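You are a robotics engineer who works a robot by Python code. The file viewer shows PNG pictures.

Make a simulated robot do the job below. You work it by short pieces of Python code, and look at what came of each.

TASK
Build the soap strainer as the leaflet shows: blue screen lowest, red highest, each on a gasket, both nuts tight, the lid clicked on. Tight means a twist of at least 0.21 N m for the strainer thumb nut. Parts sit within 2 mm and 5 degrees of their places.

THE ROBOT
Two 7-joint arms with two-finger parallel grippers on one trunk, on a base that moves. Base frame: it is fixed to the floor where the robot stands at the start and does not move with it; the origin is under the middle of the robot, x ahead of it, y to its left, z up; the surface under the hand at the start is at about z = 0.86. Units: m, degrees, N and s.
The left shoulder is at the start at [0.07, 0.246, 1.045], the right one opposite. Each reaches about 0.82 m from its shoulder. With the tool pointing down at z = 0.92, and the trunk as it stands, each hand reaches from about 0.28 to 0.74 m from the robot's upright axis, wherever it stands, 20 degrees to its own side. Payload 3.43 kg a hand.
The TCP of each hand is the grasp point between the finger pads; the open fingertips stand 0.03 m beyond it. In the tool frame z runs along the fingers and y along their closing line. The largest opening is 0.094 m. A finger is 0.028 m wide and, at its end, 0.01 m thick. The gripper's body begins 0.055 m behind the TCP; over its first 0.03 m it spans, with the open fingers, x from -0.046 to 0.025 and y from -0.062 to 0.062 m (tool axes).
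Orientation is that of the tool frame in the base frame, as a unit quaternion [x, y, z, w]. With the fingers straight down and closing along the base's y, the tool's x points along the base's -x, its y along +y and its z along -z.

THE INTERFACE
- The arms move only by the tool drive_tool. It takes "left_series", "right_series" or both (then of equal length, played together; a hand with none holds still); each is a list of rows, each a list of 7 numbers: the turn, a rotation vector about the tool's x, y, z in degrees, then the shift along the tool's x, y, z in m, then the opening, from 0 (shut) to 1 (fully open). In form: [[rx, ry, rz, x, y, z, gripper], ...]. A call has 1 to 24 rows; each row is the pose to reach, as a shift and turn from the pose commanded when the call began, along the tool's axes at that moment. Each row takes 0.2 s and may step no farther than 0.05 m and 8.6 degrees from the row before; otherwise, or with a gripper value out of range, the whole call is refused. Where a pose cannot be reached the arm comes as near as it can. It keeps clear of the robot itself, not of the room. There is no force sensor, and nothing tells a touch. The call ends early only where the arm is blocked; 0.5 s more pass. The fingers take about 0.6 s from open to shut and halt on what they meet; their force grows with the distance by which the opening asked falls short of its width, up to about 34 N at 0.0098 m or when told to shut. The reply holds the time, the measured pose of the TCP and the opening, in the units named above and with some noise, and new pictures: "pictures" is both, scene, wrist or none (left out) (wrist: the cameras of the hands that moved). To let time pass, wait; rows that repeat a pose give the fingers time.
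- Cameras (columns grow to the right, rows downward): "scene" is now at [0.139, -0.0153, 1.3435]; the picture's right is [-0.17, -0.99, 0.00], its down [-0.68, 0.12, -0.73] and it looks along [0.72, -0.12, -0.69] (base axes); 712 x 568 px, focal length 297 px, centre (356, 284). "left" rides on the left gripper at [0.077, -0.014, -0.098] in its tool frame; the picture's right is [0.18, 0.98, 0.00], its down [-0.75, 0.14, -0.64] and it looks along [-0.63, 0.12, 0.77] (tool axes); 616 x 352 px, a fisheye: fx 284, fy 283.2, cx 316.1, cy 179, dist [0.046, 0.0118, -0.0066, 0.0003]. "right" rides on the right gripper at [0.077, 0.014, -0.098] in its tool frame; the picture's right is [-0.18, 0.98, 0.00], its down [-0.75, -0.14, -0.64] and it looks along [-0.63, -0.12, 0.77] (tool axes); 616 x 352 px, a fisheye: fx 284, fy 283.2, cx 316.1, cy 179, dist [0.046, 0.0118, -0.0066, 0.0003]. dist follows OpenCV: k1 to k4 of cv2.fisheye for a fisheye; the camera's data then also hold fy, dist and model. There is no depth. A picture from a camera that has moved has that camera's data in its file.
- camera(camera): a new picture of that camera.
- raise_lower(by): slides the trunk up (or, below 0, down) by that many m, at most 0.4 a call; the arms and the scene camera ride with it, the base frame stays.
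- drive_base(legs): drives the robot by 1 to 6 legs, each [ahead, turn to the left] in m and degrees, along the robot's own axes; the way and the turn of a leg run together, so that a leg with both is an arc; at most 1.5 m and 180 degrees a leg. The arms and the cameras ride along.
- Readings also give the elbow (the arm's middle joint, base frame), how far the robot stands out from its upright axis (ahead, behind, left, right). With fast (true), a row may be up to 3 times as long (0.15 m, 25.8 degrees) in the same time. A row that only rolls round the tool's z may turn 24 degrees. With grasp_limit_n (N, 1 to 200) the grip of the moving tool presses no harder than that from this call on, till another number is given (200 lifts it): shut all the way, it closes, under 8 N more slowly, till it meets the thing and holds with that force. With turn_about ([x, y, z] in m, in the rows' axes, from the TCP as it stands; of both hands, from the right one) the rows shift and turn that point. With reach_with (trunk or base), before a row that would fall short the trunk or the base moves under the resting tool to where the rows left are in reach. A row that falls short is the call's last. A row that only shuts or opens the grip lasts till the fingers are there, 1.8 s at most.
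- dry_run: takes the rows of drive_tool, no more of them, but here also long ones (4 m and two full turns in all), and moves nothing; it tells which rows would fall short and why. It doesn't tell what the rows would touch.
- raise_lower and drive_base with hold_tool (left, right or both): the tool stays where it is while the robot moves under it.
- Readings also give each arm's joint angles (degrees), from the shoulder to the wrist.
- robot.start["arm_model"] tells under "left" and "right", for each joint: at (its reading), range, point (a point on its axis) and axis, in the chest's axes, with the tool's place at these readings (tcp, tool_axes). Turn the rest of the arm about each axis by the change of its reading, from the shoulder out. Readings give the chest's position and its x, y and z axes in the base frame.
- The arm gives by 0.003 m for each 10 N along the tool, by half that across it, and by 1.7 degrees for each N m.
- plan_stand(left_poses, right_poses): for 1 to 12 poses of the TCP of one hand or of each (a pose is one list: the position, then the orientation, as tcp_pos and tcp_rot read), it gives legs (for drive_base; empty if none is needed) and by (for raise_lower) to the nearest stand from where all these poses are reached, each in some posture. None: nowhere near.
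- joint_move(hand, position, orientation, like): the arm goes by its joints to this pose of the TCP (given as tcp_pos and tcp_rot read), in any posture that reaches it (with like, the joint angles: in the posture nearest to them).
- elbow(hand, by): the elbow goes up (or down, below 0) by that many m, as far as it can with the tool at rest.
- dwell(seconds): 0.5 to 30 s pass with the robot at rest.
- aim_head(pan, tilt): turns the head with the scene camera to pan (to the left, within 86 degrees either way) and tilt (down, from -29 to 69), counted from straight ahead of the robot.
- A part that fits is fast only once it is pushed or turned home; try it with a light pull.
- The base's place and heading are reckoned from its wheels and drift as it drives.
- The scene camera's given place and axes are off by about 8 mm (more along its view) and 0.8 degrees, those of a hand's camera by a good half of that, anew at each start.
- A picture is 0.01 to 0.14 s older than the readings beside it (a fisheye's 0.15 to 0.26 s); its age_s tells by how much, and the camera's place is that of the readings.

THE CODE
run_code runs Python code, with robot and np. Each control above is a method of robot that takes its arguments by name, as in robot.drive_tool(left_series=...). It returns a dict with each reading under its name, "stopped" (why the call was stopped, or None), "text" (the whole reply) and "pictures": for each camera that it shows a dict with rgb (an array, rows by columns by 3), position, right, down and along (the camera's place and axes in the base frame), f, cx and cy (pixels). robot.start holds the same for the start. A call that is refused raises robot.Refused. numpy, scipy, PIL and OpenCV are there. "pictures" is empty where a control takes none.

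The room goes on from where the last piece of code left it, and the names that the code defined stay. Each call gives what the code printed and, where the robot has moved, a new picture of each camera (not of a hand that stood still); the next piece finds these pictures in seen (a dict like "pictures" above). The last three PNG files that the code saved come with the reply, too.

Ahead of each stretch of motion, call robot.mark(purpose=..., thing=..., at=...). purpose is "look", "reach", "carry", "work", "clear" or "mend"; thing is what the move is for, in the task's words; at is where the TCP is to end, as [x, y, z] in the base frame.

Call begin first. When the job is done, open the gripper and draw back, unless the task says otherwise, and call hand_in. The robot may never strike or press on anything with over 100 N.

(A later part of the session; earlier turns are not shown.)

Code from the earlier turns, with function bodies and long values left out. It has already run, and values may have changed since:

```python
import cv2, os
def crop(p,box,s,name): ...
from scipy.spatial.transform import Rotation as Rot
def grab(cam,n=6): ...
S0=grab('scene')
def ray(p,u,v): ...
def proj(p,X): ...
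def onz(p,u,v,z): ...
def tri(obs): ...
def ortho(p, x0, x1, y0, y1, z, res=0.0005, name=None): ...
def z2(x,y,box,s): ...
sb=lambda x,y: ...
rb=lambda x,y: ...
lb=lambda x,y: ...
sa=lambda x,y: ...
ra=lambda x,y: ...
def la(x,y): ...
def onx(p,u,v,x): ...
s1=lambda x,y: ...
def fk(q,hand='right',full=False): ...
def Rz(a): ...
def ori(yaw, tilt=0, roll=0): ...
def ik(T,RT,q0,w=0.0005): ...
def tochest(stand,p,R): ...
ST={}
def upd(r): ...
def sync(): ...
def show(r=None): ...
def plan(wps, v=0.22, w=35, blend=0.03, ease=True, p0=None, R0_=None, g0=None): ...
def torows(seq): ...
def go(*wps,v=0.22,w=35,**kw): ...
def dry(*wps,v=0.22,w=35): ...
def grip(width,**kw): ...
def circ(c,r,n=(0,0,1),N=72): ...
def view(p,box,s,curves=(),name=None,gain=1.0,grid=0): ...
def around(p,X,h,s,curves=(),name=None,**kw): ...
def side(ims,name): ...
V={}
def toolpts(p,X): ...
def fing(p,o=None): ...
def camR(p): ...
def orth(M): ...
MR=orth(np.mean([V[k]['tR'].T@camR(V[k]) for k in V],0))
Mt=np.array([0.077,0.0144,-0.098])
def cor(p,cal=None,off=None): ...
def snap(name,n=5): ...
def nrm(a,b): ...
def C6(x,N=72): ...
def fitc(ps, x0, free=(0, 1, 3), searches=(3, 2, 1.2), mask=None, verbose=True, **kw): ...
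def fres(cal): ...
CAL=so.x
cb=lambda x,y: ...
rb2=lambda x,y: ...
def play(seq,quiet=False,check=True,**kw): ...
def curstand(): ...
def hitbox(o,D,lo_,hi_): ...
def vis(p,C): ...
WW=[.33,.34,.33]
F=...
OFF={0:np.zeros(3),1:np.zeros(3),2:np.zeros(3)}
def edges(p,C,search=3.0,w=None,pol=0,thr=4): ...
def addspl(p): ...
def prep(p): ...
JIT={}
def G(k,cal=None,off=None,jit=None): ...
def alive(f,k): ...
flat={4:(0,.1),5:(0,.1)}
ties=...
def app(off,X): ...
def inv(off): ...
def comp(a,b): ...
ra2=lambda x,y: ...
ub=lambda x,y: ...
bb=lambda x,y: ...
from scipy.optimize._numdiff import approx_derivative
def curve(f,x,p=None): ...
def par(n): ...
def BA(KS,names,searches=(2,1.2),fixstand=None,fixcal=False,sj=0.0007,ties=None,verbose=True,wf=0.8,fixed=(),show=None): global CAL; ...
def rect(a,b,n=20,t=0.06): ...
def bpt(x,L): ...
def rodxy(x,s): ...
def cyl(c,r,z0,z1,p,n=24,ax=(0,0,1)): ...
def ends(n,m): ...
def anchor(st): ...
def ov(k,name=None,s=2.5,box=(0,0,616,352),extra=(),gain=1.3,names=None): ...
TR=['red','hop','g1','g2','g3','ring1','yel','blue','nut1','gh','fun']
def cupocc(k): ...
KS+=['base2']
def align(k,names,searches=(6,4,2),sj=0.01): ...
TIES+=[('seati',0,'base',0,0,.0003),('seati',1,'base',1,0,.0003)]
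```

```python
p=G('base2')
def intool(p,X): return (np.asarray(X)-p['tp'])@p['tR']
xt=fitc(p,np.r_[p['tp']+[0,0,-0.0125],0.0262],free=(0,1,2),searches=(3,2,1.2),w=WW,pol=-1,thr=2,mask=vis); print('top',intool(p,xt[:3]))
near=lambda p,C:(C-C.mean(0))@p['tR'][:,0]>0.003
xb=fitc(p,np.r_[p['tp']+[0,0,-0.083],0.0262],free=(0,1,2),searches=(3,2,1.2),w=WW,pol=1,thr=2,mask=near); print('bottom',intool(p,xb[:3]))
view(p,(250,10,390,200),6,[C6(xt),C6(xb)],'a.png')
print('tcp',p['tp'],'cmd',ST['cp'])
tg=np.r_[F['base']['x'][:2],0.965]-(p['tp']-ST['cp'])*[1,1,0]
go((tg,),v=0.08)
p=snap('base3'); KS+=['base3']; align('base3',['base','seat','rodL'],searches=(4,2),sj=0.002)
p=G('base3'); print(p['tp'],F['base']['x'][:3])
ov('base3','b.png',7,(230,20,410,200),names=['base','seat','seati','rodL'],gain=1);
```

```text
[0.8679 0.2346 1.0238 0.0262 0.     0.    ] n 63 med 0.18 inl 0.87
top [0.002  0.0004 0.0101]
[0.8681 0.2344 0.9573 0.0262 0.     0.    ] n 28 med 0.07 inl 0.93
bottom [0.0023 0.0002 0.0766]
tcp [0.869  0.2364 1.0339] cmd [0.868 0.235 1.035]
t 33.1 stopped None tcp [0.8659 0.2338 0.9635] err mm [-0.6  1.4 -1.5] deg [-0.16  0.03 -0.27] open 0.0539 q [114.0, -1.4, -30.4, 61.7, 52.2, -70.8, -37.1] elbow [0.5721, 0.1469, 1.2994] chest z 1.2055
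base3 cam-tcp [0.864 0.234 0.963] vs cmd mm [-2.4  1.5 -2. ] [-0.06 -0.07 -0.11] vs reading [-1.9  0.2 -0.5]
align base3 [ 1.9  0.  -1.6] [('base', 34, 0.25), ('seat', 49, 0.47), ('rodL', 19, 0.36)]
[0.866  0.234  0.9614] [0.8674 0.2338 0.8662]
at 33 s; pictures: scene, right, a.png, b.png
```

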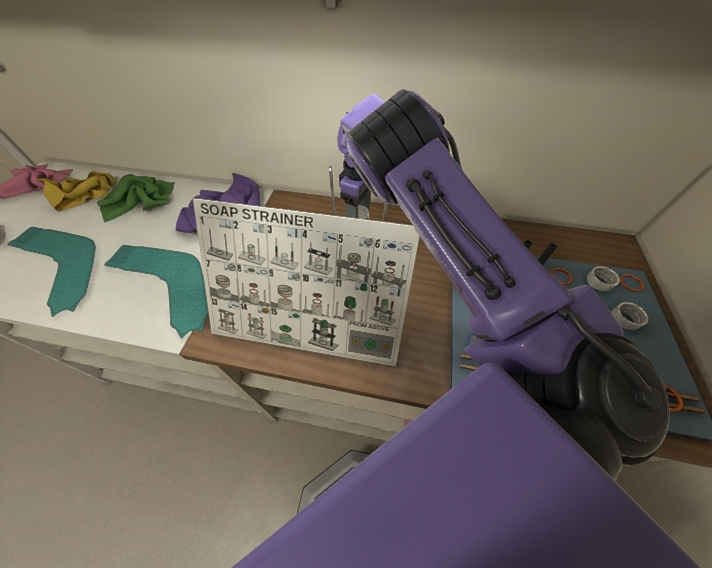

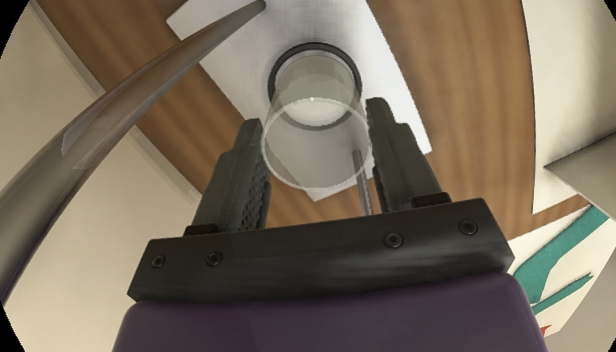

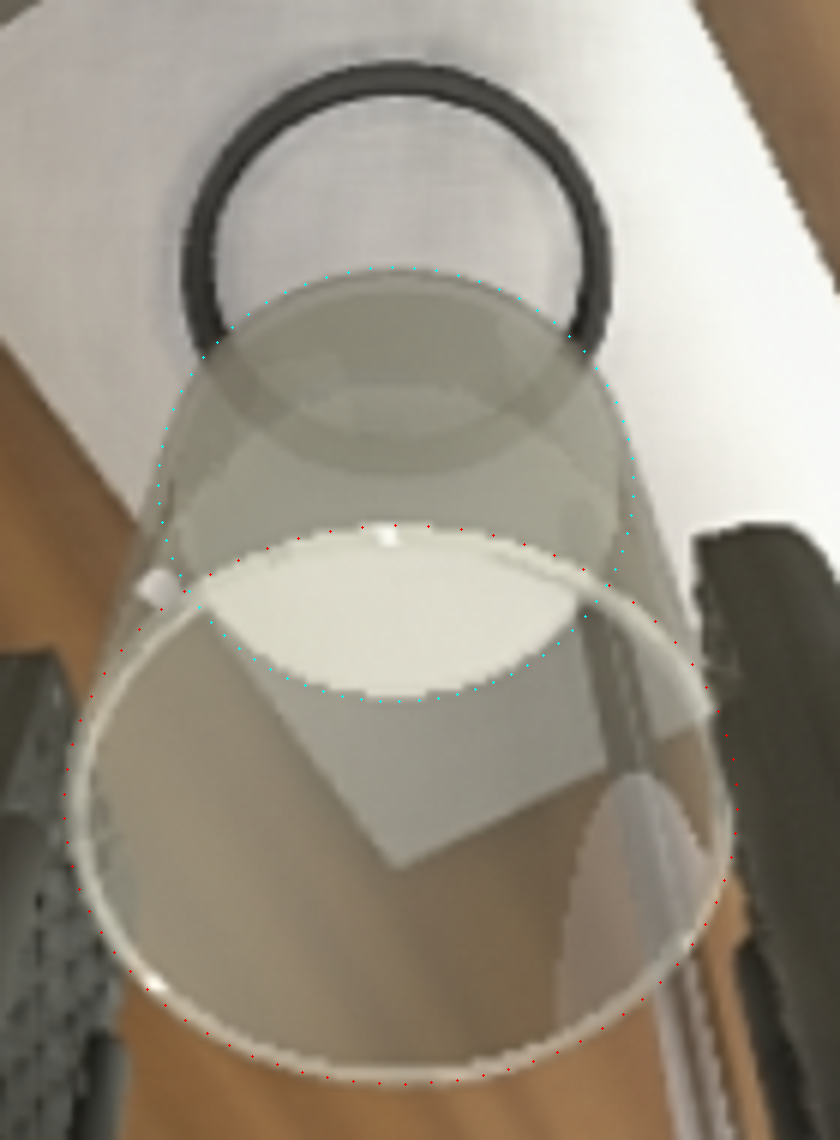

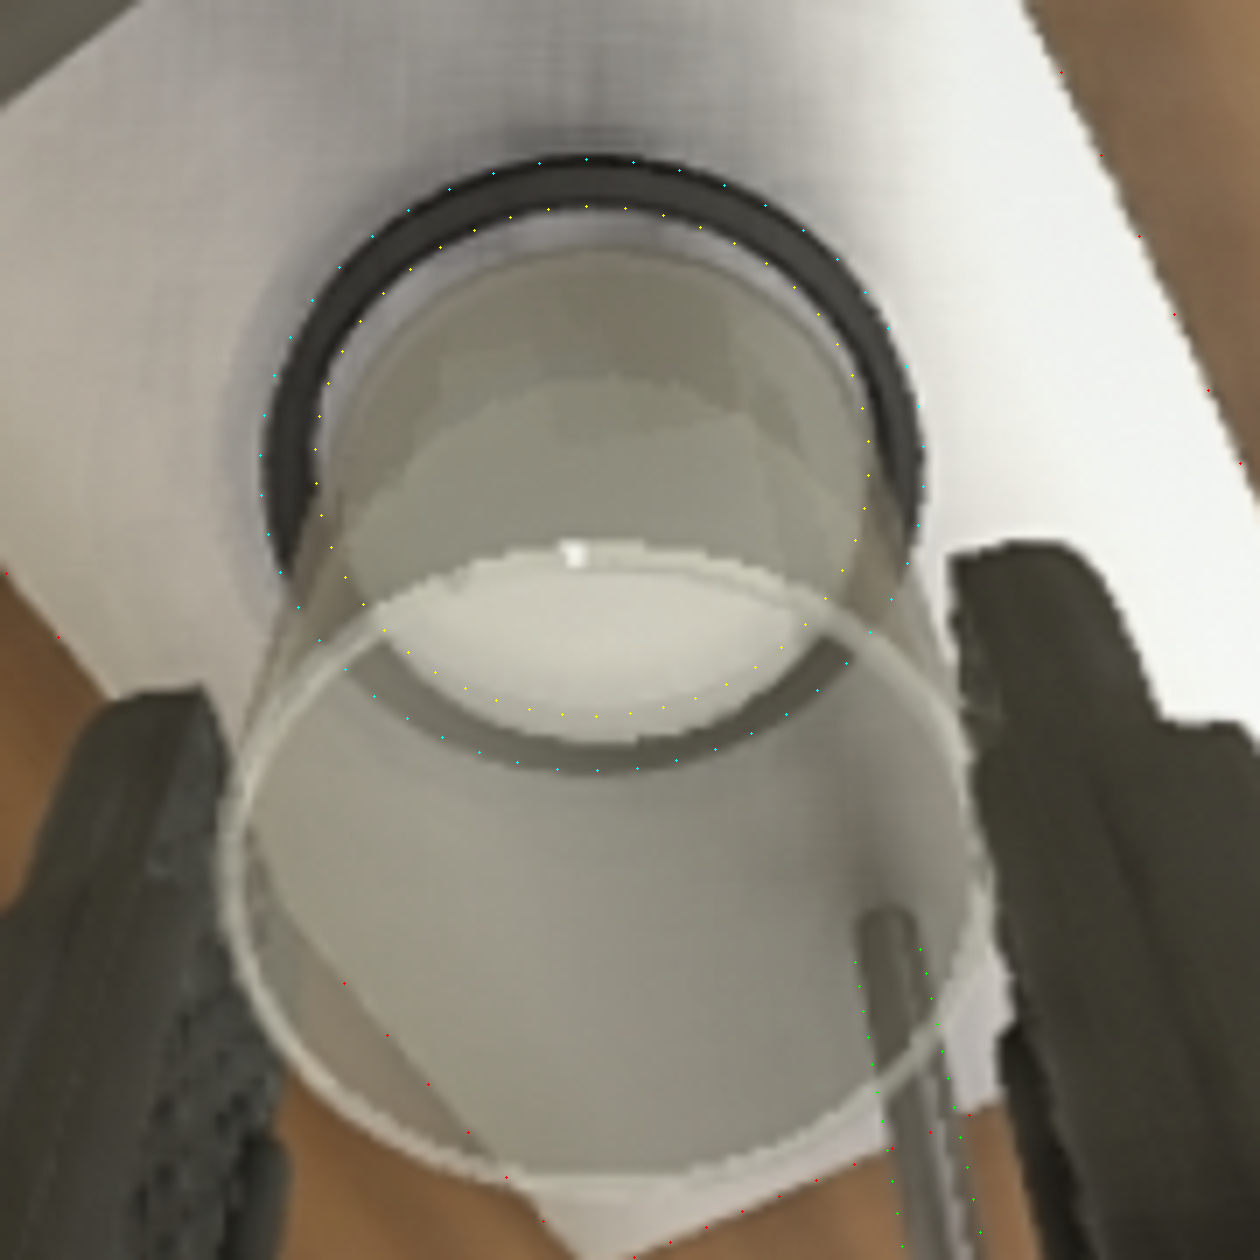

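```python
def toward(p,C,c=None):
    c=C[:-1].mean(0) if c is None else c; v=p['position']-c; v[2]=0; v/=np.linalg.norm(v); d=C-c; d[:,2]=0
    return d@v/np.linalg.norm(d,axis=1)
def silring(c,r,z0,z1,p,outer=True,N=48):
    # outline of a short upright cylinder (outer) or of its bore as seen from p
    C=circ([c[0],c[1],z0],r,N=N); v=p['position']-C; rad=(C-[c[0],c[1],z0])/r
    facing=np.sum(v*rad,1)>0
    C[:,2]=np.where(facing,z0,z1) if outer else np.where(facing,z1,z0)
    return C
F['seat']=dict(x=[0.8675,0.2338,0.8662,0.0335,0.029,0.005],sc=[1e-3]*6,sil=True,fn=lambda x,p:silring(x,x[3],x[2],x[2]+x[5],p),w=WW,pol=1,pri={5:(0.005,0.002)})
F['seati']=dict(link='seat',sil=True,fn=lambda x,p:silring(x,x[4],x[2],x[2]+x[5],p,False),w=WW,pol=-1,only=['base1','base2','base3'])
TIES=ties+[('seat',0,'base',0,0,.0002),('seat',1,'base',1,0,.0002),('seat',2,'base',2,0,.0002)]
V['base3']['occ']=cupocc('base3')&False
F['seati']['mask']=lambda p,C:toward(p,C)>-0.1 if p['tp'][2]<1 else np.ones(len(C),bool)
F['rodRt']['only']=['base1','base2']
BA(KS,TR+['base','seat','seati','rodR','rodL','rodRt'],searches=(2,1.5,1.2),show=['base','seat'],verbose=3)
p=G('base3')
xb=fitc(p,np.r_[p['tp']+p['tR']@[-0.0026,0,0.088],0.028],free=(0,1,3),searches=(2,1.5,1.2),w=WW,pol=1,thr=2,mask=lambda p,C:toward(p,C)>0.15); print('bottom',intool(p,xb[:3]),'offset mm',(xb[:3]-F['seat']['x'][:3])*1000)
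ov('base3','b.png',7,(230,20,410,200),names=['seat','seati'],extra=[C6(xb)],gain=1);
```

```text
CAL [-0.0015 -0.001  -0.0014 -0.2391 -0.5155  0.0112] sd [0.0003 0.0002 0.0005 0.0561 0.0563 0.0876] med 0.113
{0: array([-0.0024, -0.0198, -1.6306]), 1: array([-0.0017, -0.0198, -1.7191])}
  base1 jit mm [-1.4 -1.  -0.9] [-0.02  0.03 -0.  ] reading-cam [-1.2 -1.  -0. ] cmd-cam [-1.  -1.5  1. ] n 276
  base2 jit mm [-0.1  1.   1.4] [ 0.01 -0.    0.  ] reading-cam [ 1.4 -0.5  1. ] cmd-cam [-0.2 -0.4  2.2] n 219
  base3 jit mm [ 1.1  0.  -0.5] [ 0.01 -0.   -0.  ] reading-cam [ 1.9 -0.2  0.5] cmd-cam [ 2.4 -1.5  2. ] n 197
  base [ 0.8662  0.2333  0.8686 -0.2069  0.0596  0.0996  0.0679  0.004   0.2042] sd mm [0.5 0.6 1. ] [('start', 'rodL', 0.58), ('base1', 'rodRt', 0.48)]
  seat [0.8662 0.2334 0.8687 0.0328 0.0287 0.0073] sd mm [0.5 0.6 1. ] []
[0.8666 0.2356 0.8745 0.0277 0.     0.    ] n 30 med 0.1 inl 0.97
bottom [-0.0021 -0.0006  0.088 ] offset mm [0.3864 2.2543 5.8417]
at 33 s; pictures: b.png
```

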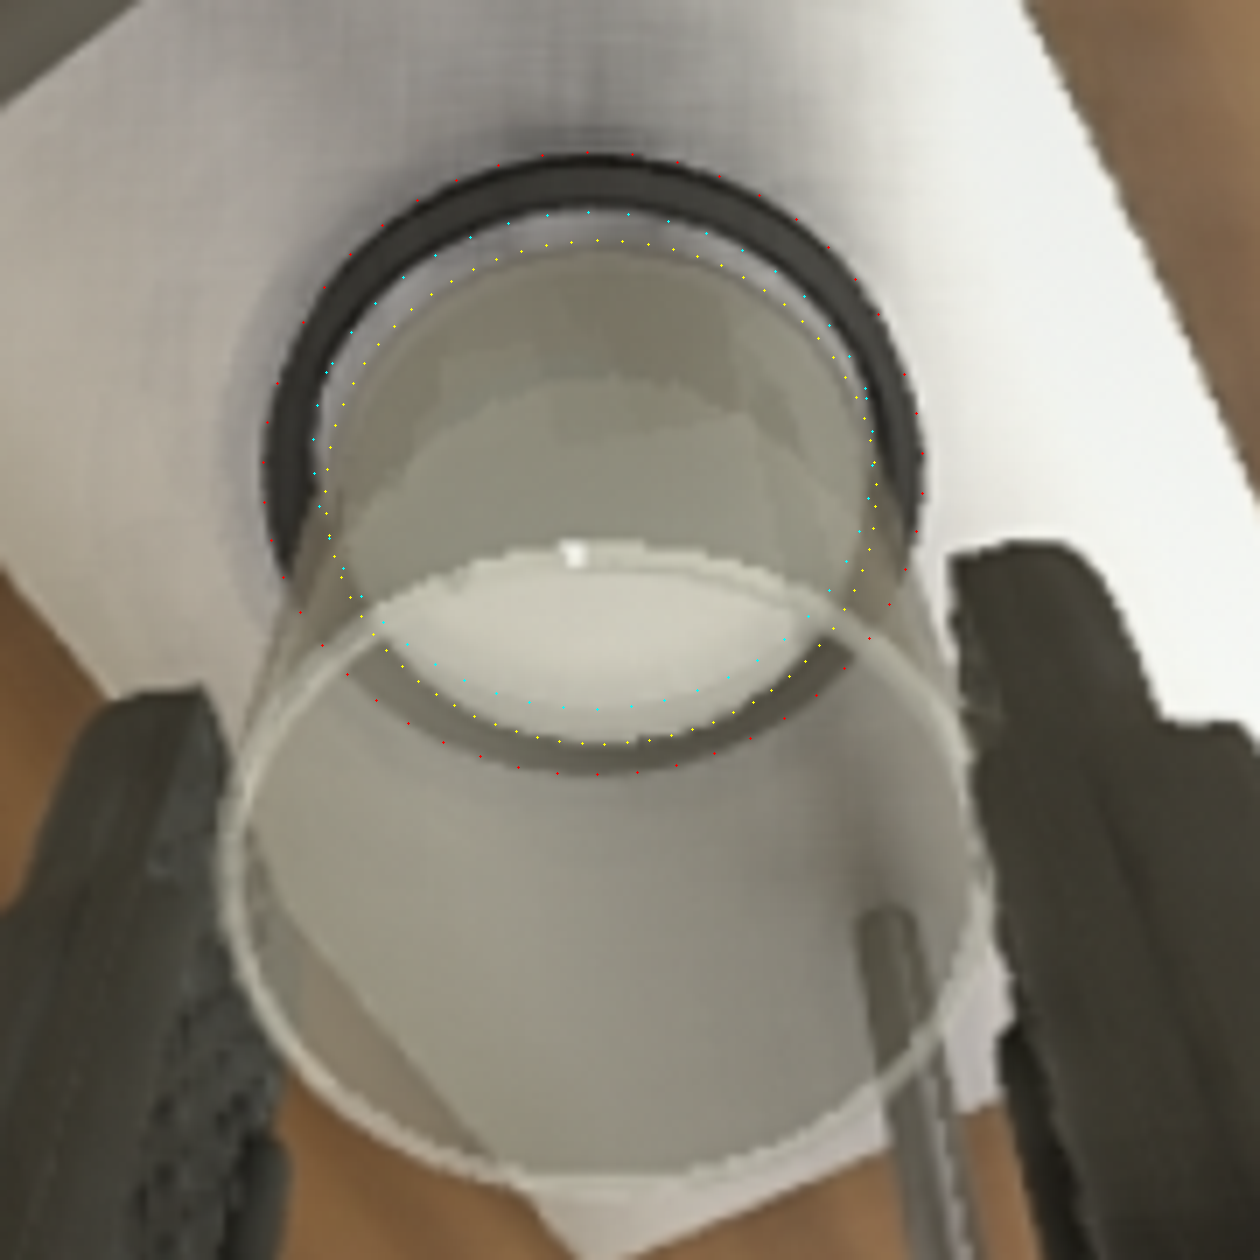

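```python
def rel(d,**kw): return go((ST['cp']+np.array(d),),**kw)
c0=ST['cp'].copy()
go((c0+[-0.0004,-0.002,0],),(c0+[-0.0004,-0.002,-0.0065],),v=0.015)
p=snap('base4'); KS+=['base4']; F['seati']['only']+=['base4']; align('base4',['base','seat','rodL','rodR'],searches=(4,2),sj=0.002)
p=G('base4'); print(p['tp'])
xb=fitc(p,np.r_[p['tp']+p['tR']@[-0.0021,-0.0006,0.088],0.0277],free=(0,1),searches=(1.5,1.2),w=WW,pol=1,thr=2,mask=lambda p,C:toward(p,C)>0.15,verbose=True)
xt=fitc(p,np.r_[p['tp']+p['tR']@[-0.0025,0,0.0175],0.028],free=(0,1,2),searches=(3,2,1.2),w=WW,pol=-1,thr=2,mask=vis); print('top',intool(p,xt[:3]))
p2=G('base2'); x2=fitc(p2,np.r_[p2['tp']+p2['tR']@[-0.0025,0,0.0175],0.028],free=(0,1,2),searches=(3,2,1.2),w=WW,pol=-1,thr=2,mask=vis); print('top before',intool(p2,x2[:3]))
ov('base4','b.png',7,(230,20,410,200),names=['seat'],gain=1);
```

```text
t 34.5 stopped None tcp [0.8652 0.2302 0.9584] err mm [-0.9 -0.2 -0.1] deg [-0.09 -0.07 -0.27] open 0.0539 q [113.7, -1.3, -30.2, 62.2, 52.1, -69.7, -37.8] elbow [0.575, 0.1479, 1.297] chest z 1.2055
base4 cam-tcp [0.8649 0.2313 0.9584] vs cmd mm [-1.2  0.9 -0.1] [ 0.04 -0.09 -0.24] vs reading [-0.3  1.1  0. ]
align base4 [-0.1  0.9 -1.9] [('base', 34, 0.18), ('seat', 47, 0.16), ('rodL', 17, 0.15), ('rodR', 35, 0.46)]
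[0.8648 0.2323 0.9565]
[0.8668 0.2349 0.8685 0.0277 0.     0.    ] n 15 med 0.15 inl 1.0
[0.8663 0.2345 0.9396 0.028  0.     0.    ] n 43 med 0.12 inl 0.91
top [-0.0026 -0.0006  0.0169]
[0.8696 0.2389 1.0168 0.028  0.     0.    ] n 54 med 0.15 inl 0.93
top before [-0.0028 -0.0005  0.0175]
at 35 s; pictures: scene, right, b.png
```

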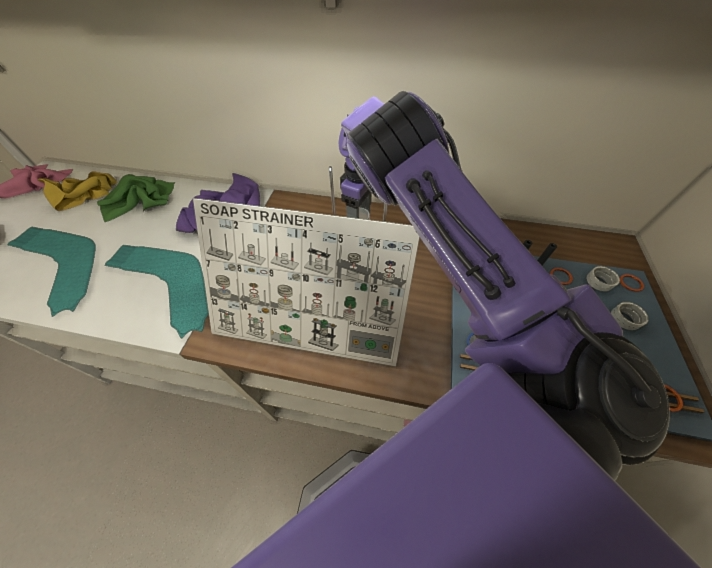

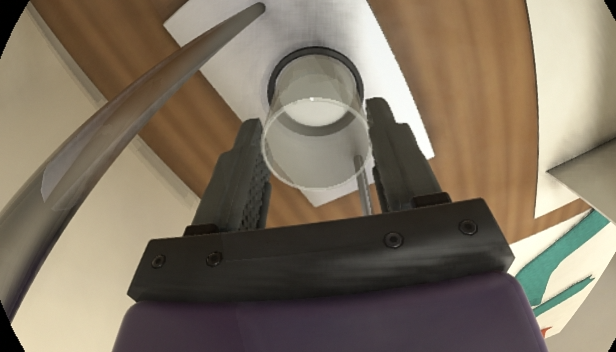

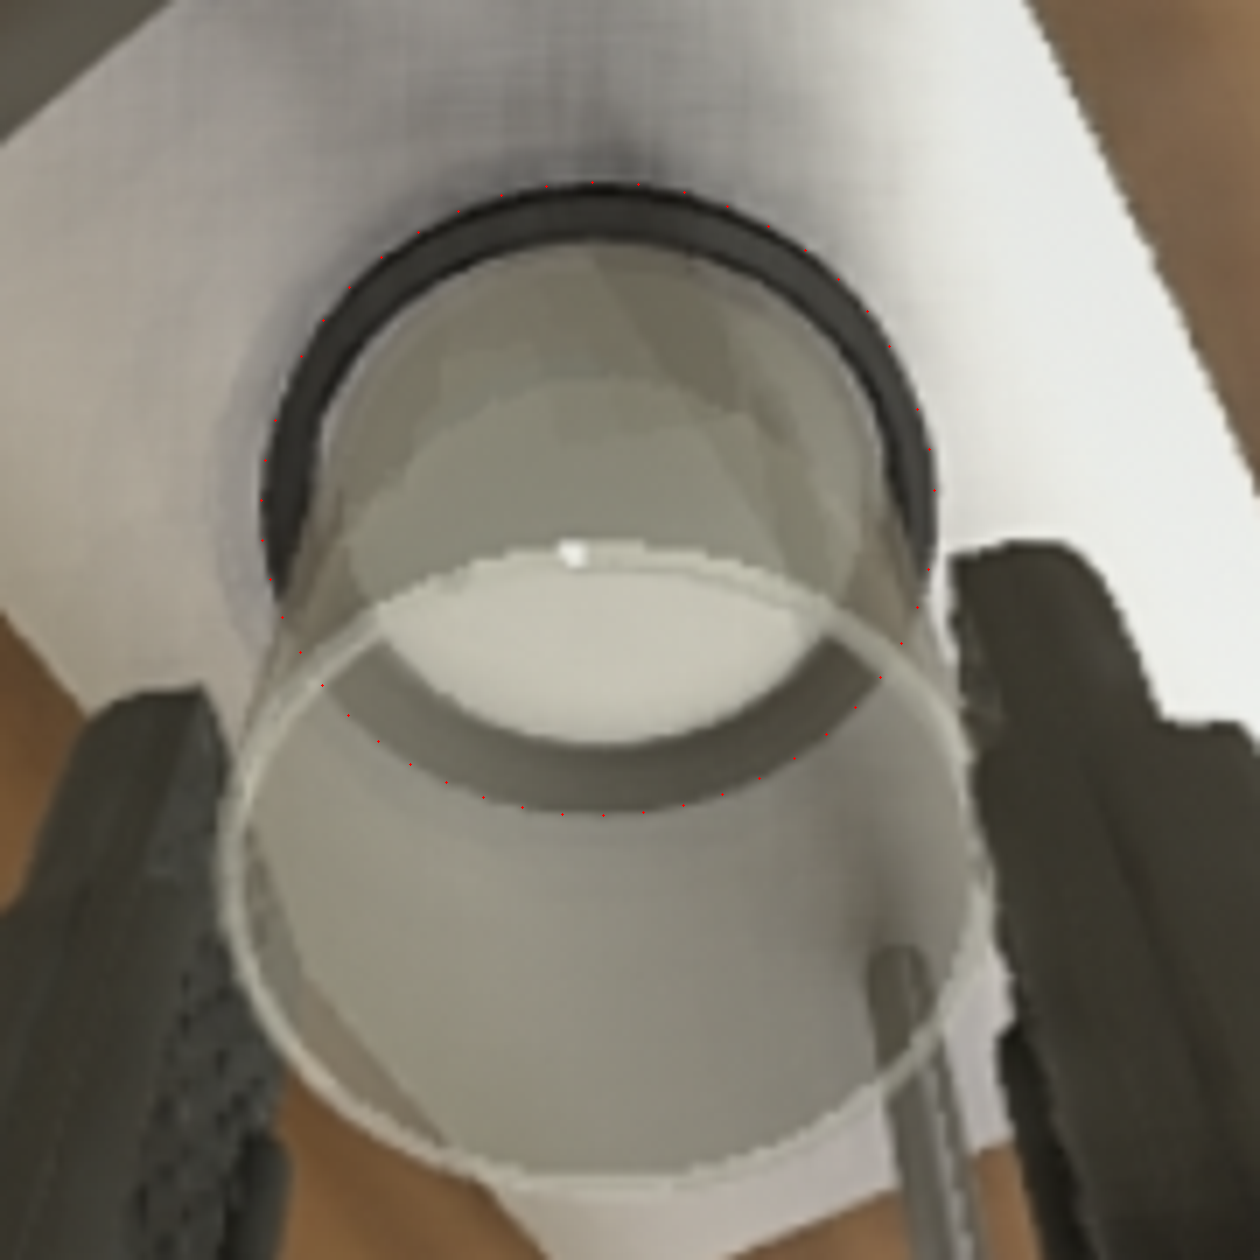

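```python
robot.mark(purpose='clear',thing='cup',at=[0.866,0.231,1.11])
grip(0.07)
p=snap('base5'); KS+=['base5']
c0=ST['cp'].copy()
go(([c0[0],c0[1],1.115],),v=0.15)
p=snap('base6'); KS+=['base6']
for k in('base5','base6'): align(k,['base','seat','rodL','rodR'],searches=(4,2),sj=0.002)
b=F['base']['x']
F['cupt']=dict(x=[b[0],b[1],0.939,0.028,0,0],w=WW,pol=0,t0='base5',pri={4:(0,3),5:(0,3)},thr=3)
x=fitc([G('base5'),G('base6')],F['cupt']['x'],free=(0,1,2,3),mask=vis,thr=2,w=WW,pol=-1); F['cupt']['x']=x; print(x[:3]-b[:3])
side([ov('base5',None,5,(240,20,400,210),names=['seat','cupt'],gain=1),ov('base6',None,5,(240,0,400,190),names=['seat','cupt','rodRt','rodLt'],gain=1)],'a.png')
```

```text
t 35.1 stopped None tcp [0.8652 0.2307 0.957 ] err mm [-0.9  0.3 -1.5] deg [-0.09 -0.07 -0.27] open 0.07 q [113.5, -1.3, -30.2, 62.1, 52.1, -69.6, -37.8] elbow [0.5757, 0.1525, 1.2973] chest z 1.2055
base5 cam-tcp [0.8653 0.2317 0.9555] vs cmd mm [-0.8  1.3 -3. ] [ 0.01 -0.05 -0.21] vs reading [ 0.1  1.  -1.5]
t 36.9 stopped None tcp [0.8657 0.2295 1.1137] err mm [-0.4 -0.9 -1.3] deg [-0.19 -0.13 -0.27] open 0.07 q [128.1, -2.0, -32.5, 59.9, 53.4, -89.4, -27.9] elbow [0.5494, 0.1265, 1.3662] chest z 1.205
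base6 cam-tcp [0.8647 0.2313 1.1129] vs cmd mm [-1.4  0.9 -2.1] [-0.04 -0.09 -0.23] vs reading [-1.   1.8 -0.8]
align base5 [-1.2  0.3 -0.4] [('base', 35, 0.14), ('seat', 48, 0.12), ('rodL', 16, 0.19), ('rodR', 69, 0.07)]
align base6 [-0.5  0.2 -2.4] [('base', 41, 0.09), ('seat', 49, 0.12), ('rodL', 51, 0.16), ('rodR', 32, 0.12)]
[0.8654 0.2339 0.9402 0.0277 0.     0.    ] n 90 med 0.24 inl 0.83
[-0.0009  0.0005  0.0716]
at 37 s; pictures: scene, right, a.png
```

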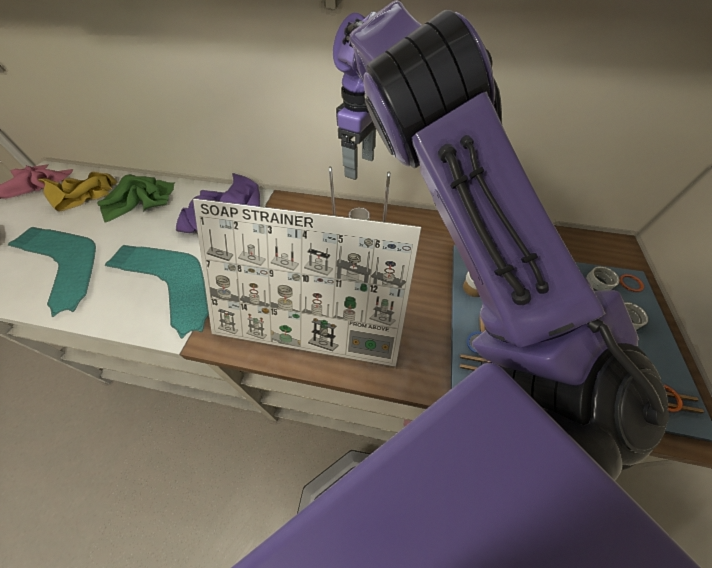

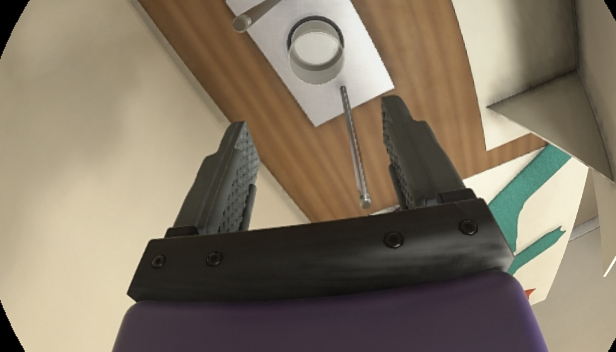

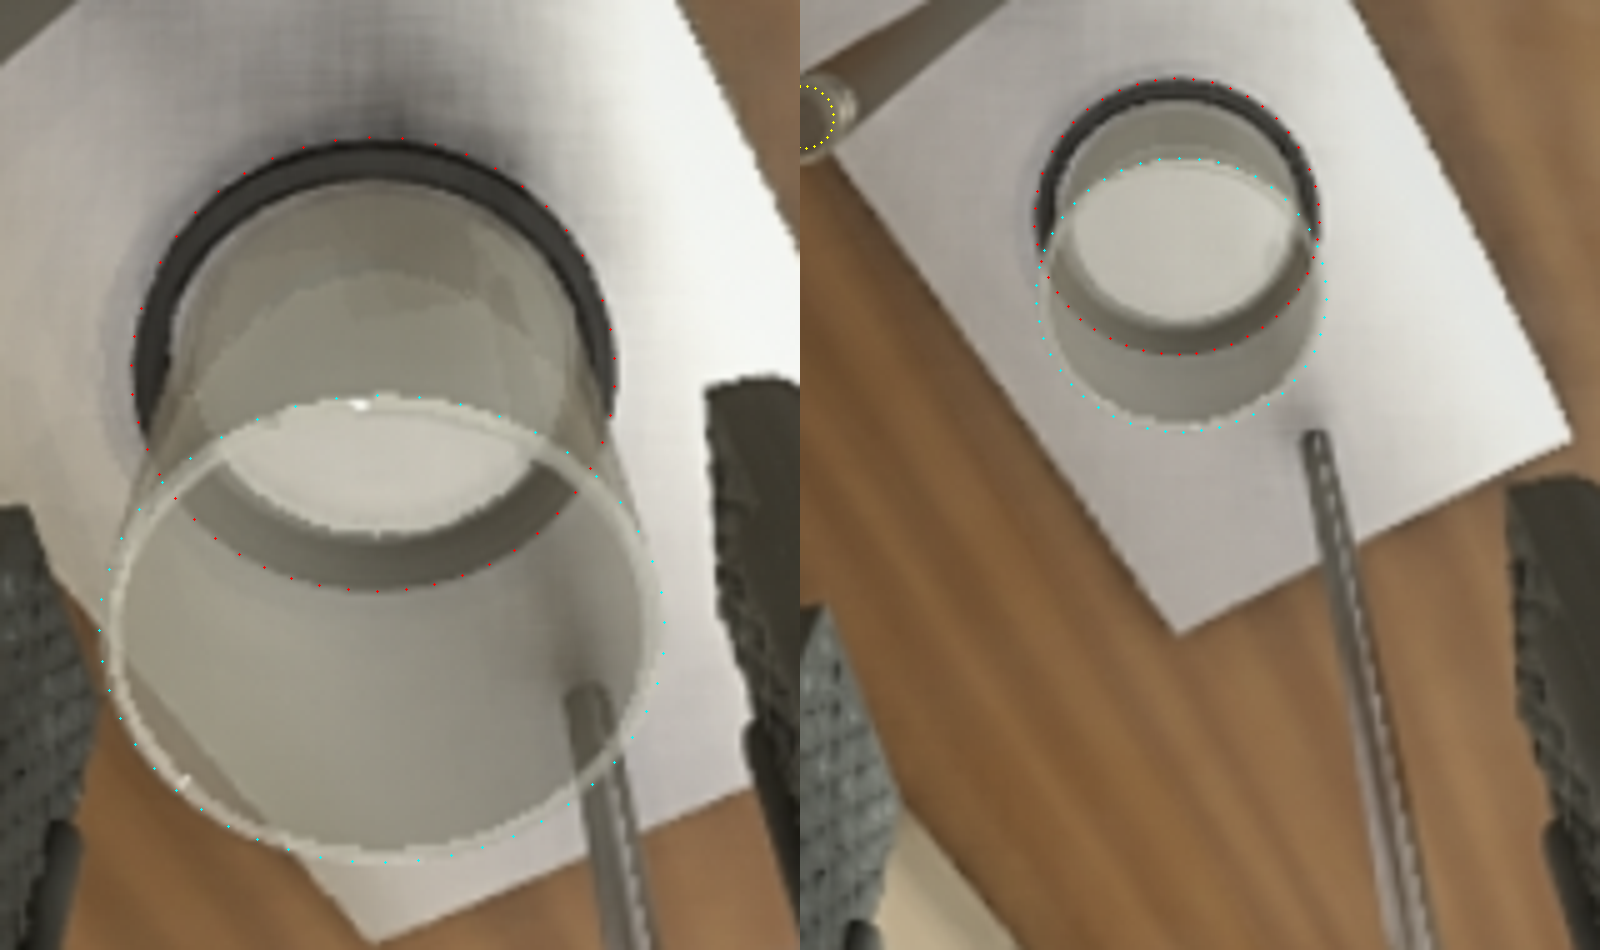

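```python
F['rodRt']['only']+=['base6']; F['rodLt']['only']=['base6']
BN=['base','seat','seati','rodR','rodL','rodRt','rodLt']
BA(KS,TR+BN,searches=(1.5,1.2),show=['base','seat','red','g1','gh'],verbose=6)
a=G('cup_pre'); cb=lambda x,y:(a,)+z2(x,y,(0,0),2.5)
SP={}
for i,(bt,tp_) in enumerate([((1436,451),(1507,551)),((1373,462),(1446,566)),((1305,474),(1377,585)),((1232,487),(1296,605))]):
    B=onz(*cb(*bt),0.868); d=ray(*cb(*tp_)); t=((B-a['position'])[:2]@d[:2])/(d[:2]@d[:2]); T=a['position']+t*d
    print(i,B,T); SP[i]=np.r_[(B[:2]+T[:2])/2,0.868,0.0075,T[2]-0.868]
cs=[]
for s in SP.values(): cs+=[circ(s[:3]+[0,0,s[4]],s[3],N=20),circ(s[:3],s[3],N=20)]
view(a,(480,165,616,255),11,cs,'a.png',gain=2);
view(S0,(315,195,405,250),16,[],'b.png',gain=1.6);
```

```text
CAL [-0.0015 -0.0009 -0.0014 -0.2517 -0.5207  0.0424] sd [0.0003 0.0002 0.0005 0.0468 0.0401 0.0847] med 0.122
{0: array([-0.0024, -0.0198, -1.6348]), 1: array([-0.0017, -0.0199, -1.7197])}
  base1 jit mm [-1.1 -1.2 -0.4] [-0.02  0.02 -0.  ] reading-cam [-1.2 -1.  -0. ] cmd-cam [-1.  -1.5  1. ] n 277
  base2 jit mm [0.3 0.8 1.9] [ 0.02 -0.01  0.  ] reading-cam [ 1.4 -0.5  1. ] cmd-cam [-0.2 -0.4  2.2] n 217
  base3 jit mm [ 1.4 -0.2  0.1] [ 0.02 -0.01 -0.  ] reading-cam [ 1.9 -0.2  0.5] cmd-cam [ 2.4 -1.5  2. ] n 197
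  base4 jit mm [ 0.2  0.9 -1.2] [-0.02  0.   -0.  ] reading-cam [ 0.3 -1.1 -0. ] cmd-cam [ 1.2 -0.9  0.1] n 197
  base5 jit mm [-0.9  0.   0.2] [0. 0. 0.] reading-cam [-0.1 -1.   1.5] cmd-cam [ 0.8 -1.3  3. ] n 172
  base6 jit mm [-0.3 -0.2 -0.7] [-0.  0. -0.] reading-cam [ 1.  -1.8  0.8] cmd-cam [ 1.4 -0.9  2.1] n 205
  base [ 0.8667  0.2333  0.8688 -0.2389  0.0597  0.0998  0.0681  0.004   0.2043] sd mm [0.4 0.5 0.8] [('start', 'rodL', 0.69), ('base1', 'rodRt', 0.54)]
  seat [0.8666 0.2334 0.8689 0.033  0.0288 0.0072] sd mm [0.4 0.5 0.8] []
  red [ 0.6081 -0.339   0.8705  0.0258 -0.0097 -0.0023] sd mm [0.8 0.7 1.1] []
  g1 [ 0.7899 -0.2981  0.8702  0.0263 -0.0109  0.0045] sd mm [1.3 0.7 1.3] []
  gh [ 0.7003 -0.2713  0.8747  0.0252  0.0042 -0.0039] sd mm [0.9 0.7 1.1] []
0 [ 0.8127 -0.0666  0.868 ] [ 0.8162 -0.0697  0.9557]
1 [ 0.8091 -0.1254  0.868 ] [ 0.8105 -0.1268  0.9559]
2 [ 0.8063 -0.1813  0.868 ] [ 0.8069 -0.182   0.9571]
3 [ 0.8042 -0.235   0.868 ] [ 0.8053 -0.2367  0.9568]
at 37 s; pictures: a.png, b.png
```

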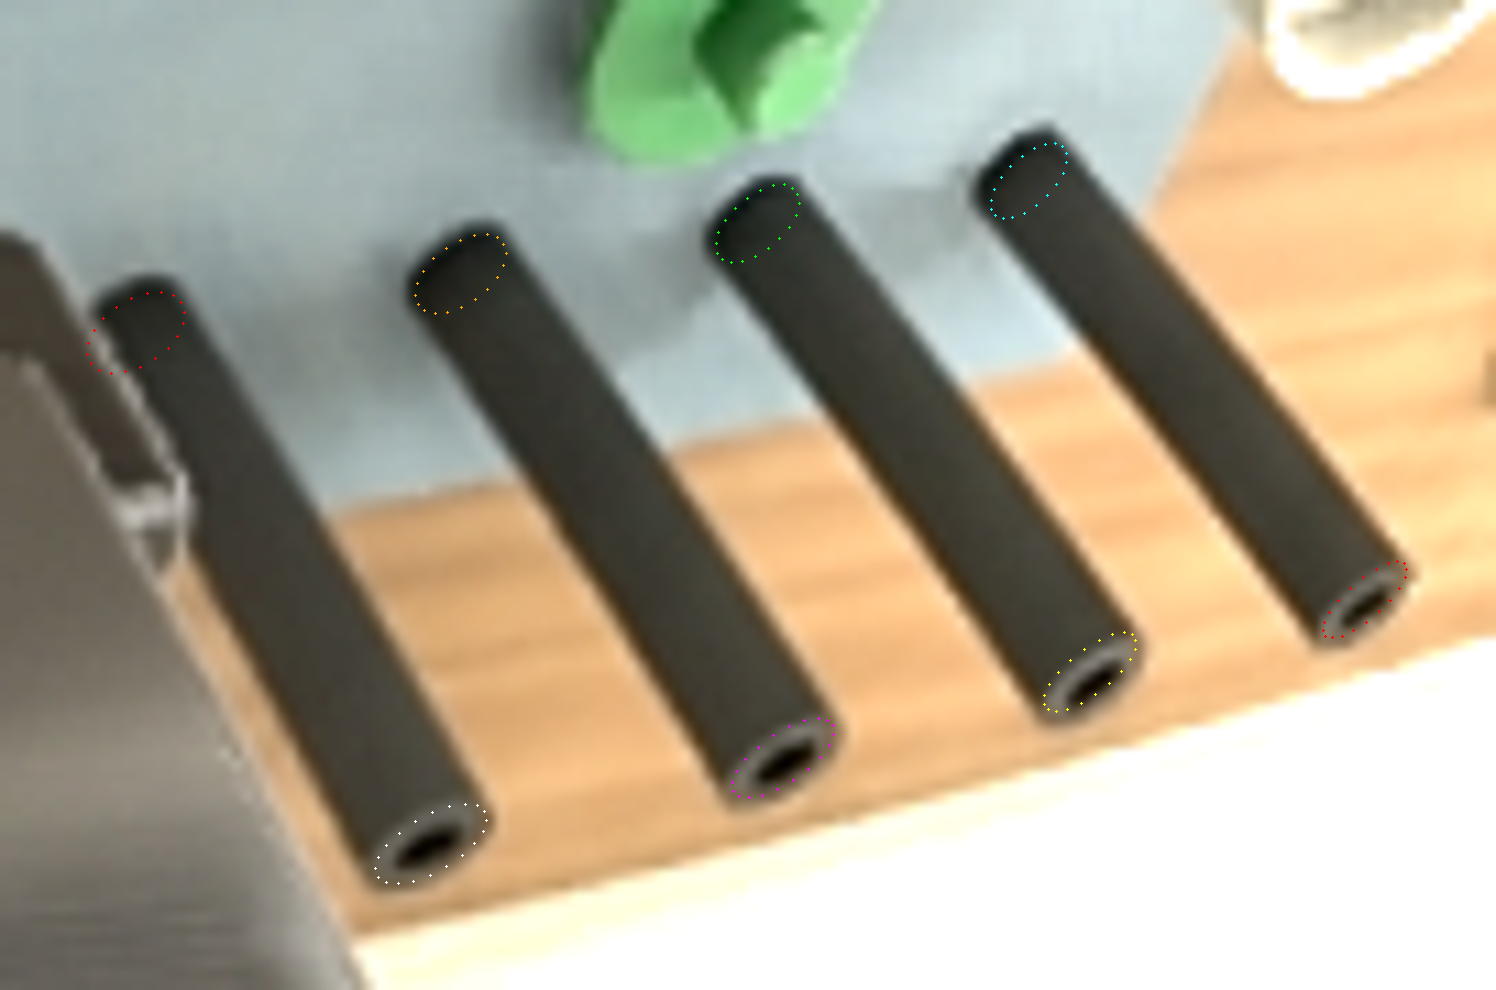

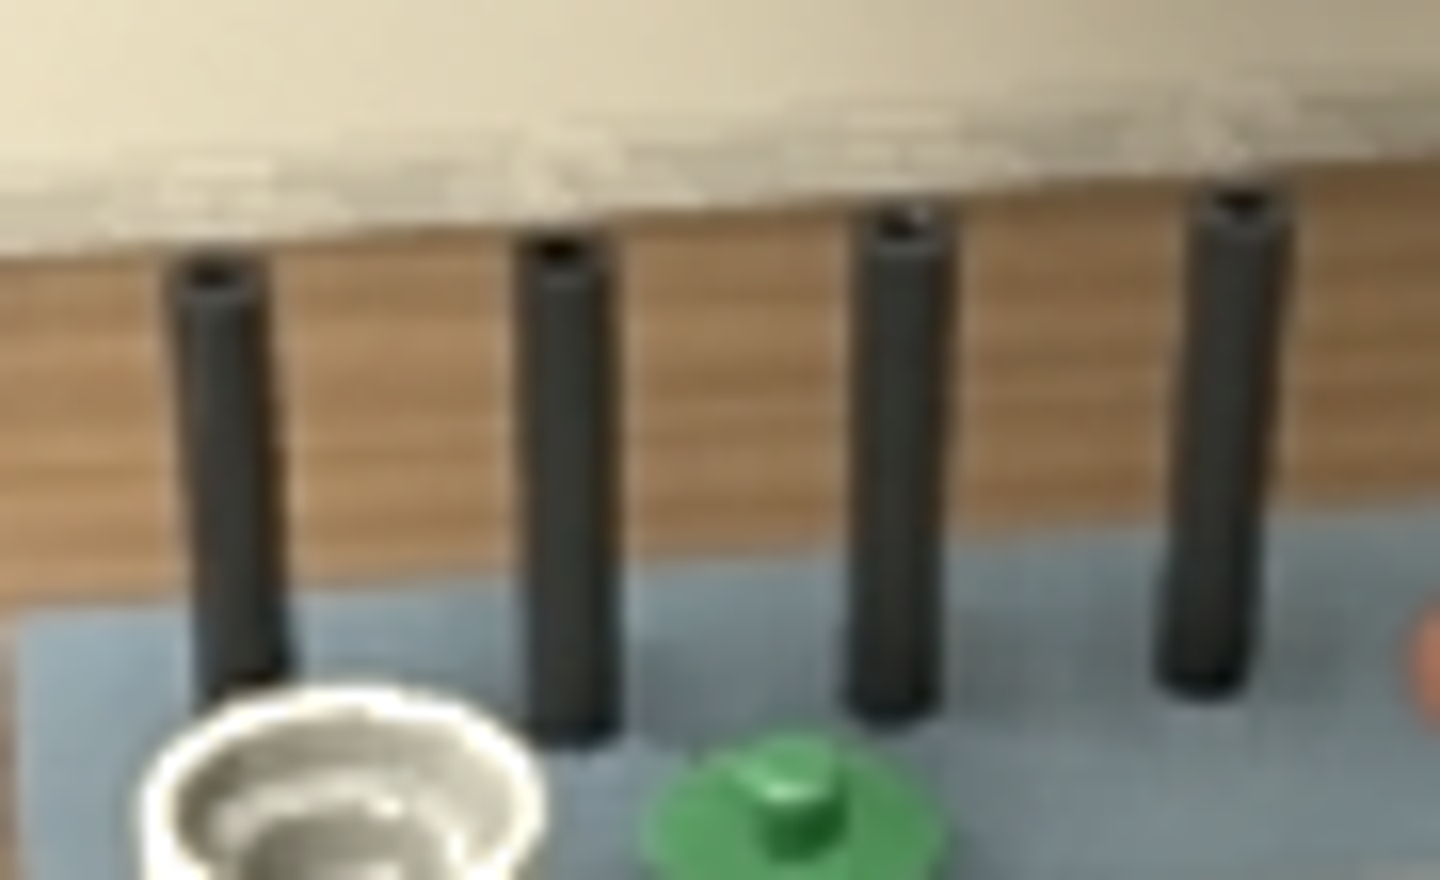

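```python
for i,s in SP.items():
    s[:2]=[[0.811,-0.0685],[0.807,-0.127],[0.804,-0.183],[0.802,-0.2375]][i]
    F['sp%d'%i]=dict(x=[s[0],s[1],0.868,0.008,0.088],sc=[1e-3]*5,sil=True,fn=lambda x,p:cyl(x[:3],x[3],0.004,x[4]-0.004,p,24),w=WW,pol=1,mask=lambda p,C:ends(24,2),pri={3:(0.008,0.0002)})
    F['sp%db'%i]=dict(link='sp%d'%i,sil=True,fn=lambda x,p:circ(x[:3],x[3],N=36),w=WW,pol=1,mask=lambda p,C:toward(p,C)>0.1)
    F['sp%dt'%i]=dict(link='sp%d'%i,sil=True,fn=lambda x,p:circ(x[:3]+[0,0,x[4]],x[3],N=36),w=WW,pol=1,mask=lambda p,C:toward(p,C)<-0.1)
TIES+=[('sp%d'%i,2,'g1',2,-0.002,0.0007) for i in range(4)]+[('sp%d'%i,2,'sp0',2,0,0.0001) for i in (1,2,3)]
SN=[n for n in F if n.startswith('sp')]
BA(KS,TR+BN+SN,searches=(3,2,1.2),show=['sp0','sp1','sp2','sp3'],verbose=2)
def boxpts(lo_,hi_,st=0.005):
    g=[np.linspace(a,b,max(2,int(np.ceil((b-a)/st))+1)) for a,b in zip(lo_,hi_)]
    X=np.stack(np.meshgrid(*g,indexing='ij'),-1).reshape(-1,3)
    return X[((X<=np.array(lo_)+1e-9)|(X>=np.array(hi_)-1e-9)).any(1)]
def sph(c,r,n=200):
    i=np.arange(n)+.5;ph=np.arccos(1-2*i/n);th=np.pi*(1+5**.5)*i
    return np.array(c)+r*np.c_[np.cos(th)*np.sin(ph),np.sin(th)*np.sin(ph),np.cos(ph)]
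BODY=np.r_[boxpts([-.025,-.052,-.072],[.025,.052,-.055]),boxpts([-.046,-.056,-.105],[.025,.056,-.068]),np.concatenate([circ([0,0,z],0.04,N=40) for z in(-.11,-.12,-.13,-.14,-.15)])]
CAMB=np.r_[boxpts([-.015,-.017,-.028],[.015,.017,0.002],0.004)@MR.T+Mt,boxpts([.03,-.003,-.135],[.08,.022,-.112])]
WRI=sph([0,0,-.19],0.065,300)
def handpts(o):
    h=o/2; f=np.r_[boxpts([-.014,h,.005],[.014,h+.01,.03],0.003),boxpts([-.014,h,-.055],[.014,h+.015,.005],0.004)]
    return {'fingers':np.r_[f,f*[1,-1,1]],'body':BODY,'cam':CAMB,'wrist':WRI}
def sd_cyl(X,c,r,z0,z1):
    a=np.hypot(X[:,0]-c[0],X[:,1]-c[1])-r;b=np.maximum(z0-X[:,2],X[:,2]-z1)
    return np.minimum(np.maximum(a,b),0)+np.hypot(np.maximum(a,0),np.maximum(b,0))
def sd_box(X,lo_,hi_):
    d=np.maximum(np.array(lo_)-X,X-np.array(hi_)); return np.minimum(d.max(1),0)+np.linalg.norm(np.maximum(d,0),axis=1)
def sd_leaf(X):
    u=np.array([0.165,0,0.256]);u/=np.linalg.norm(u);n=np.array([u[2],0,-u[0]]);Y=X-[0.495,0,0.862]
    return np.minimum(sd_box(np.c_[Y@u,X[:,1],Y@n],[0,0.088,-.004],[0.306,0.53,.004]),sd_box(X,[0.62,0.088,0.86],[0.685,0.53,1.10]))
OB={'leaflet':sd_leaf,'lamp':lambda X:sd_box(X,[0.79,-.6,1.415],[1.1,1.2,1.8]),'wallB':lambda X:0.985-X[:,0],'wallR':lambda X:X[:,1]+0.535+0.05*(X[:,0]-0.4),'mat':lambda X:X[:,2]-0.868,
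'rodR':lambda X:sd_cyl(X,rodxy(F['base']['x'],-1),.004,.86,1.073),'rodL':lambda X:sd_cyl(X,rodxy(F['base']['x'],1),.004,.86,1.073),'stack':lambda X:sd_cyl(X,F['base']['x'],ST['sr'],.86,ST['sz'])}
ST['sr'],ST['sz']=0.028,0.94
F['ring2']=dict(x=[0.786,-0.391,0.8955,0.0298,0,0],w=WW,pol=-1,pri=dict(flat))
for n,r_,z in [('sp0',.008,.957),('sp1',.008,.957),('sp2',.008,.957),('sp3',.008,.957),('fun',.03,.919),('hop',.03,.917),('ring1',.03,.896),('ring2',.03,.896),('lid',.025,.89),('yel',.026,.893),('blue',.026,.893),('red',.006,.884),('nut1',.015,.883)]:
    OB[n]=lambda X,n=n,r_=r_,z=z:sd_cyl(X,F[n]['x'],r_,.86,z)
def clear(seq,held=None,skip=(),lim=0.03):
    S=[(ST['cp'],ST['cR'],ST['g'])]+list(seq); best={}
    for i in range(len(S)-1):
        (p0,R0_,g0),(p1,R1,g1)=S[i],S[i+1]; dv=Rot.from_matrix(R1@R0_.T).as_rotvec(); m=int(max(np.linalg.norm(p1-p0),np.linalg.norm(dv)*0.1)/0.008)+1
        for s in np.arange(1,m+1)/m:
            P=p0+(p1-p0)*s;R=Rot.from_rotvec(dv*s).as_matrix()@R0_; g=(g0+(g1-g0)*s)*0.094
            parts=handpts(ST['o'] if (held is not None) else g)
            if held is not None: parts['held']=held
            for pn,X in parts.items():
                X=X@R.T+P
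                for n,f in OB.items():
                    if n in skip: continue
                    d=f(X).min()
                    if d<best.get((n,pn),(9,))[0]: best[(n,pn)]=(d,i)
    out=sorted((round(d*1000),n,pn,i) for (n,pn),(d,i) in best.items() if d<lim); print('rows',len(seq),'clearances mm',out); return out
def at(X,R,L): return np.array(X,float)-R@np.array(L,float)
Rg=ori(20,36); Lg=[0,0,0.022]
cr=np.r_[F['sp0']['x'][:2],0.934]
pre=at(cr,Rg,[0,0,0.075])
seq=plan([([0.835,0.10,1.12],ori(55,12),0.05),(pre+[0.01,0.01,0.04],Rg,0.034),(pre,)],v=0.25,w=40); clear(seq)
print(robot.dry_run(right_series=torows(seq))['text'])
```

```text
CAL [-0.0015 -0.0009 -0.0014 -0.2493 -0.5202  0.046 ] sd [0.0003 0.0002 0.0005 0.0457 0.0394 0.0842] med 0.122
{0: array([-0.0024, -0.0196, -1.6291]), 1: array([-0.0017, -0.0198, -1.7193])}
  base5 jit mm [-0.9  0.   0.2] [0. 0. 0.] reading-cam [-0.1 -1.   1.5] cmd-cam [ 0.8 -1.3  3. ] n 172
  base6 jit mm [-0.3 -0.2 -0.7] [-0.  0. -0.] reading-cam [ 1.  -1.8  0.8] cmd-cam [ 1.4 -0.9  2.1] n 203
  sp0 [ 0.8099 -0.0742  0.869   0.0082  0.0904] sd mm [1.5 1.7 1.1] []
  sp1 [ 0.8071 -0.129   0.869   0.0083  0.09  ] sd mm [1.5 1.4 1.1] []
  sp2 [ 0.8045 -0.183   0.869   0.0083  0.0898] sd mm [1.2 1.  1.1] []
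  sp3 [ 0.8016 -0.2376  0.869   0.0081  0.0881] sd mm [1.2 0.7 1.1] []
rows 11 clearances mm [(16, 'rodR', 'fingers', 1), (20, 'sp1', 'fingers', 10), (26, 'sp0', 'fingers', 10)]
every row is in reach
at 37 s; pictures: scene
```

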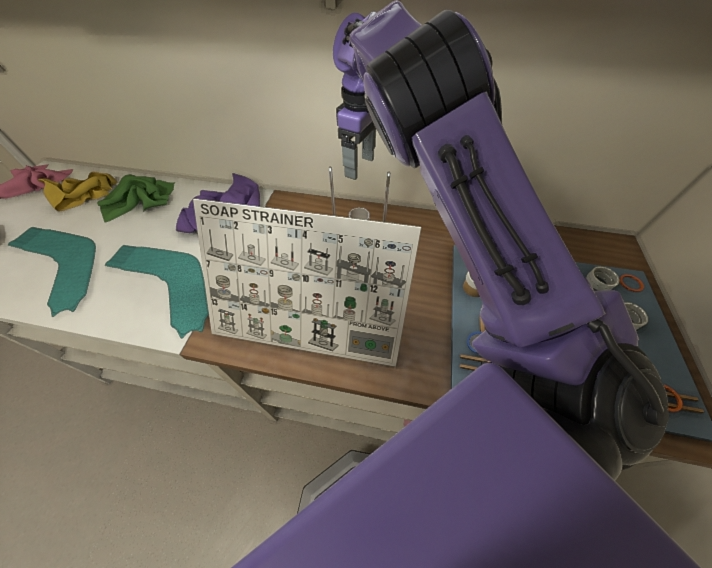

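```python
robot.mark(purpose='reach',thing='spacer',at=at(cr,Rg,Lg).tolist())
seq=plan([([0.82,0.12,1.125],ori(55,12),0.05),(pre+[0.01,0.01,0.04],Rg,0.034),(pre,)],v=0.25,w=40); clear(seq)
play(seq)
p=snap('sp0_pre'); KS+=['sp0_pre']
ov('sp0_pre','a.png',2.5);
```

```text
rows 11 clearances mm [(15, 'rodR', 'fingers', 1), (20, 'sp1', 'fingers', 10), (26, 'sp0', 'fingers', 10)]
t 39.7 stopped None tcp [ 0.7687 -0.0898  0.9943] err mm [ 0.2 -0.5 -0.4] deg [-0.18  0.02 -0.08] open 0.0341 q [153.4, 16.5, -57.6, 130.9, 120.7, -39.2, -125.3] elbow [0.541, -0.018, 1.4398] chest z 1.2049
sp0_pre cam-tcp [ 0.7694 -0.0894  0.9933] vs cmd mm [ 1.  -0.1 -1.4] [ 0.04 -0.14 -0.08] vs reading [ 0.7  0.4 -1. ]
at 40 s; pictures: scene, right, a.png
```

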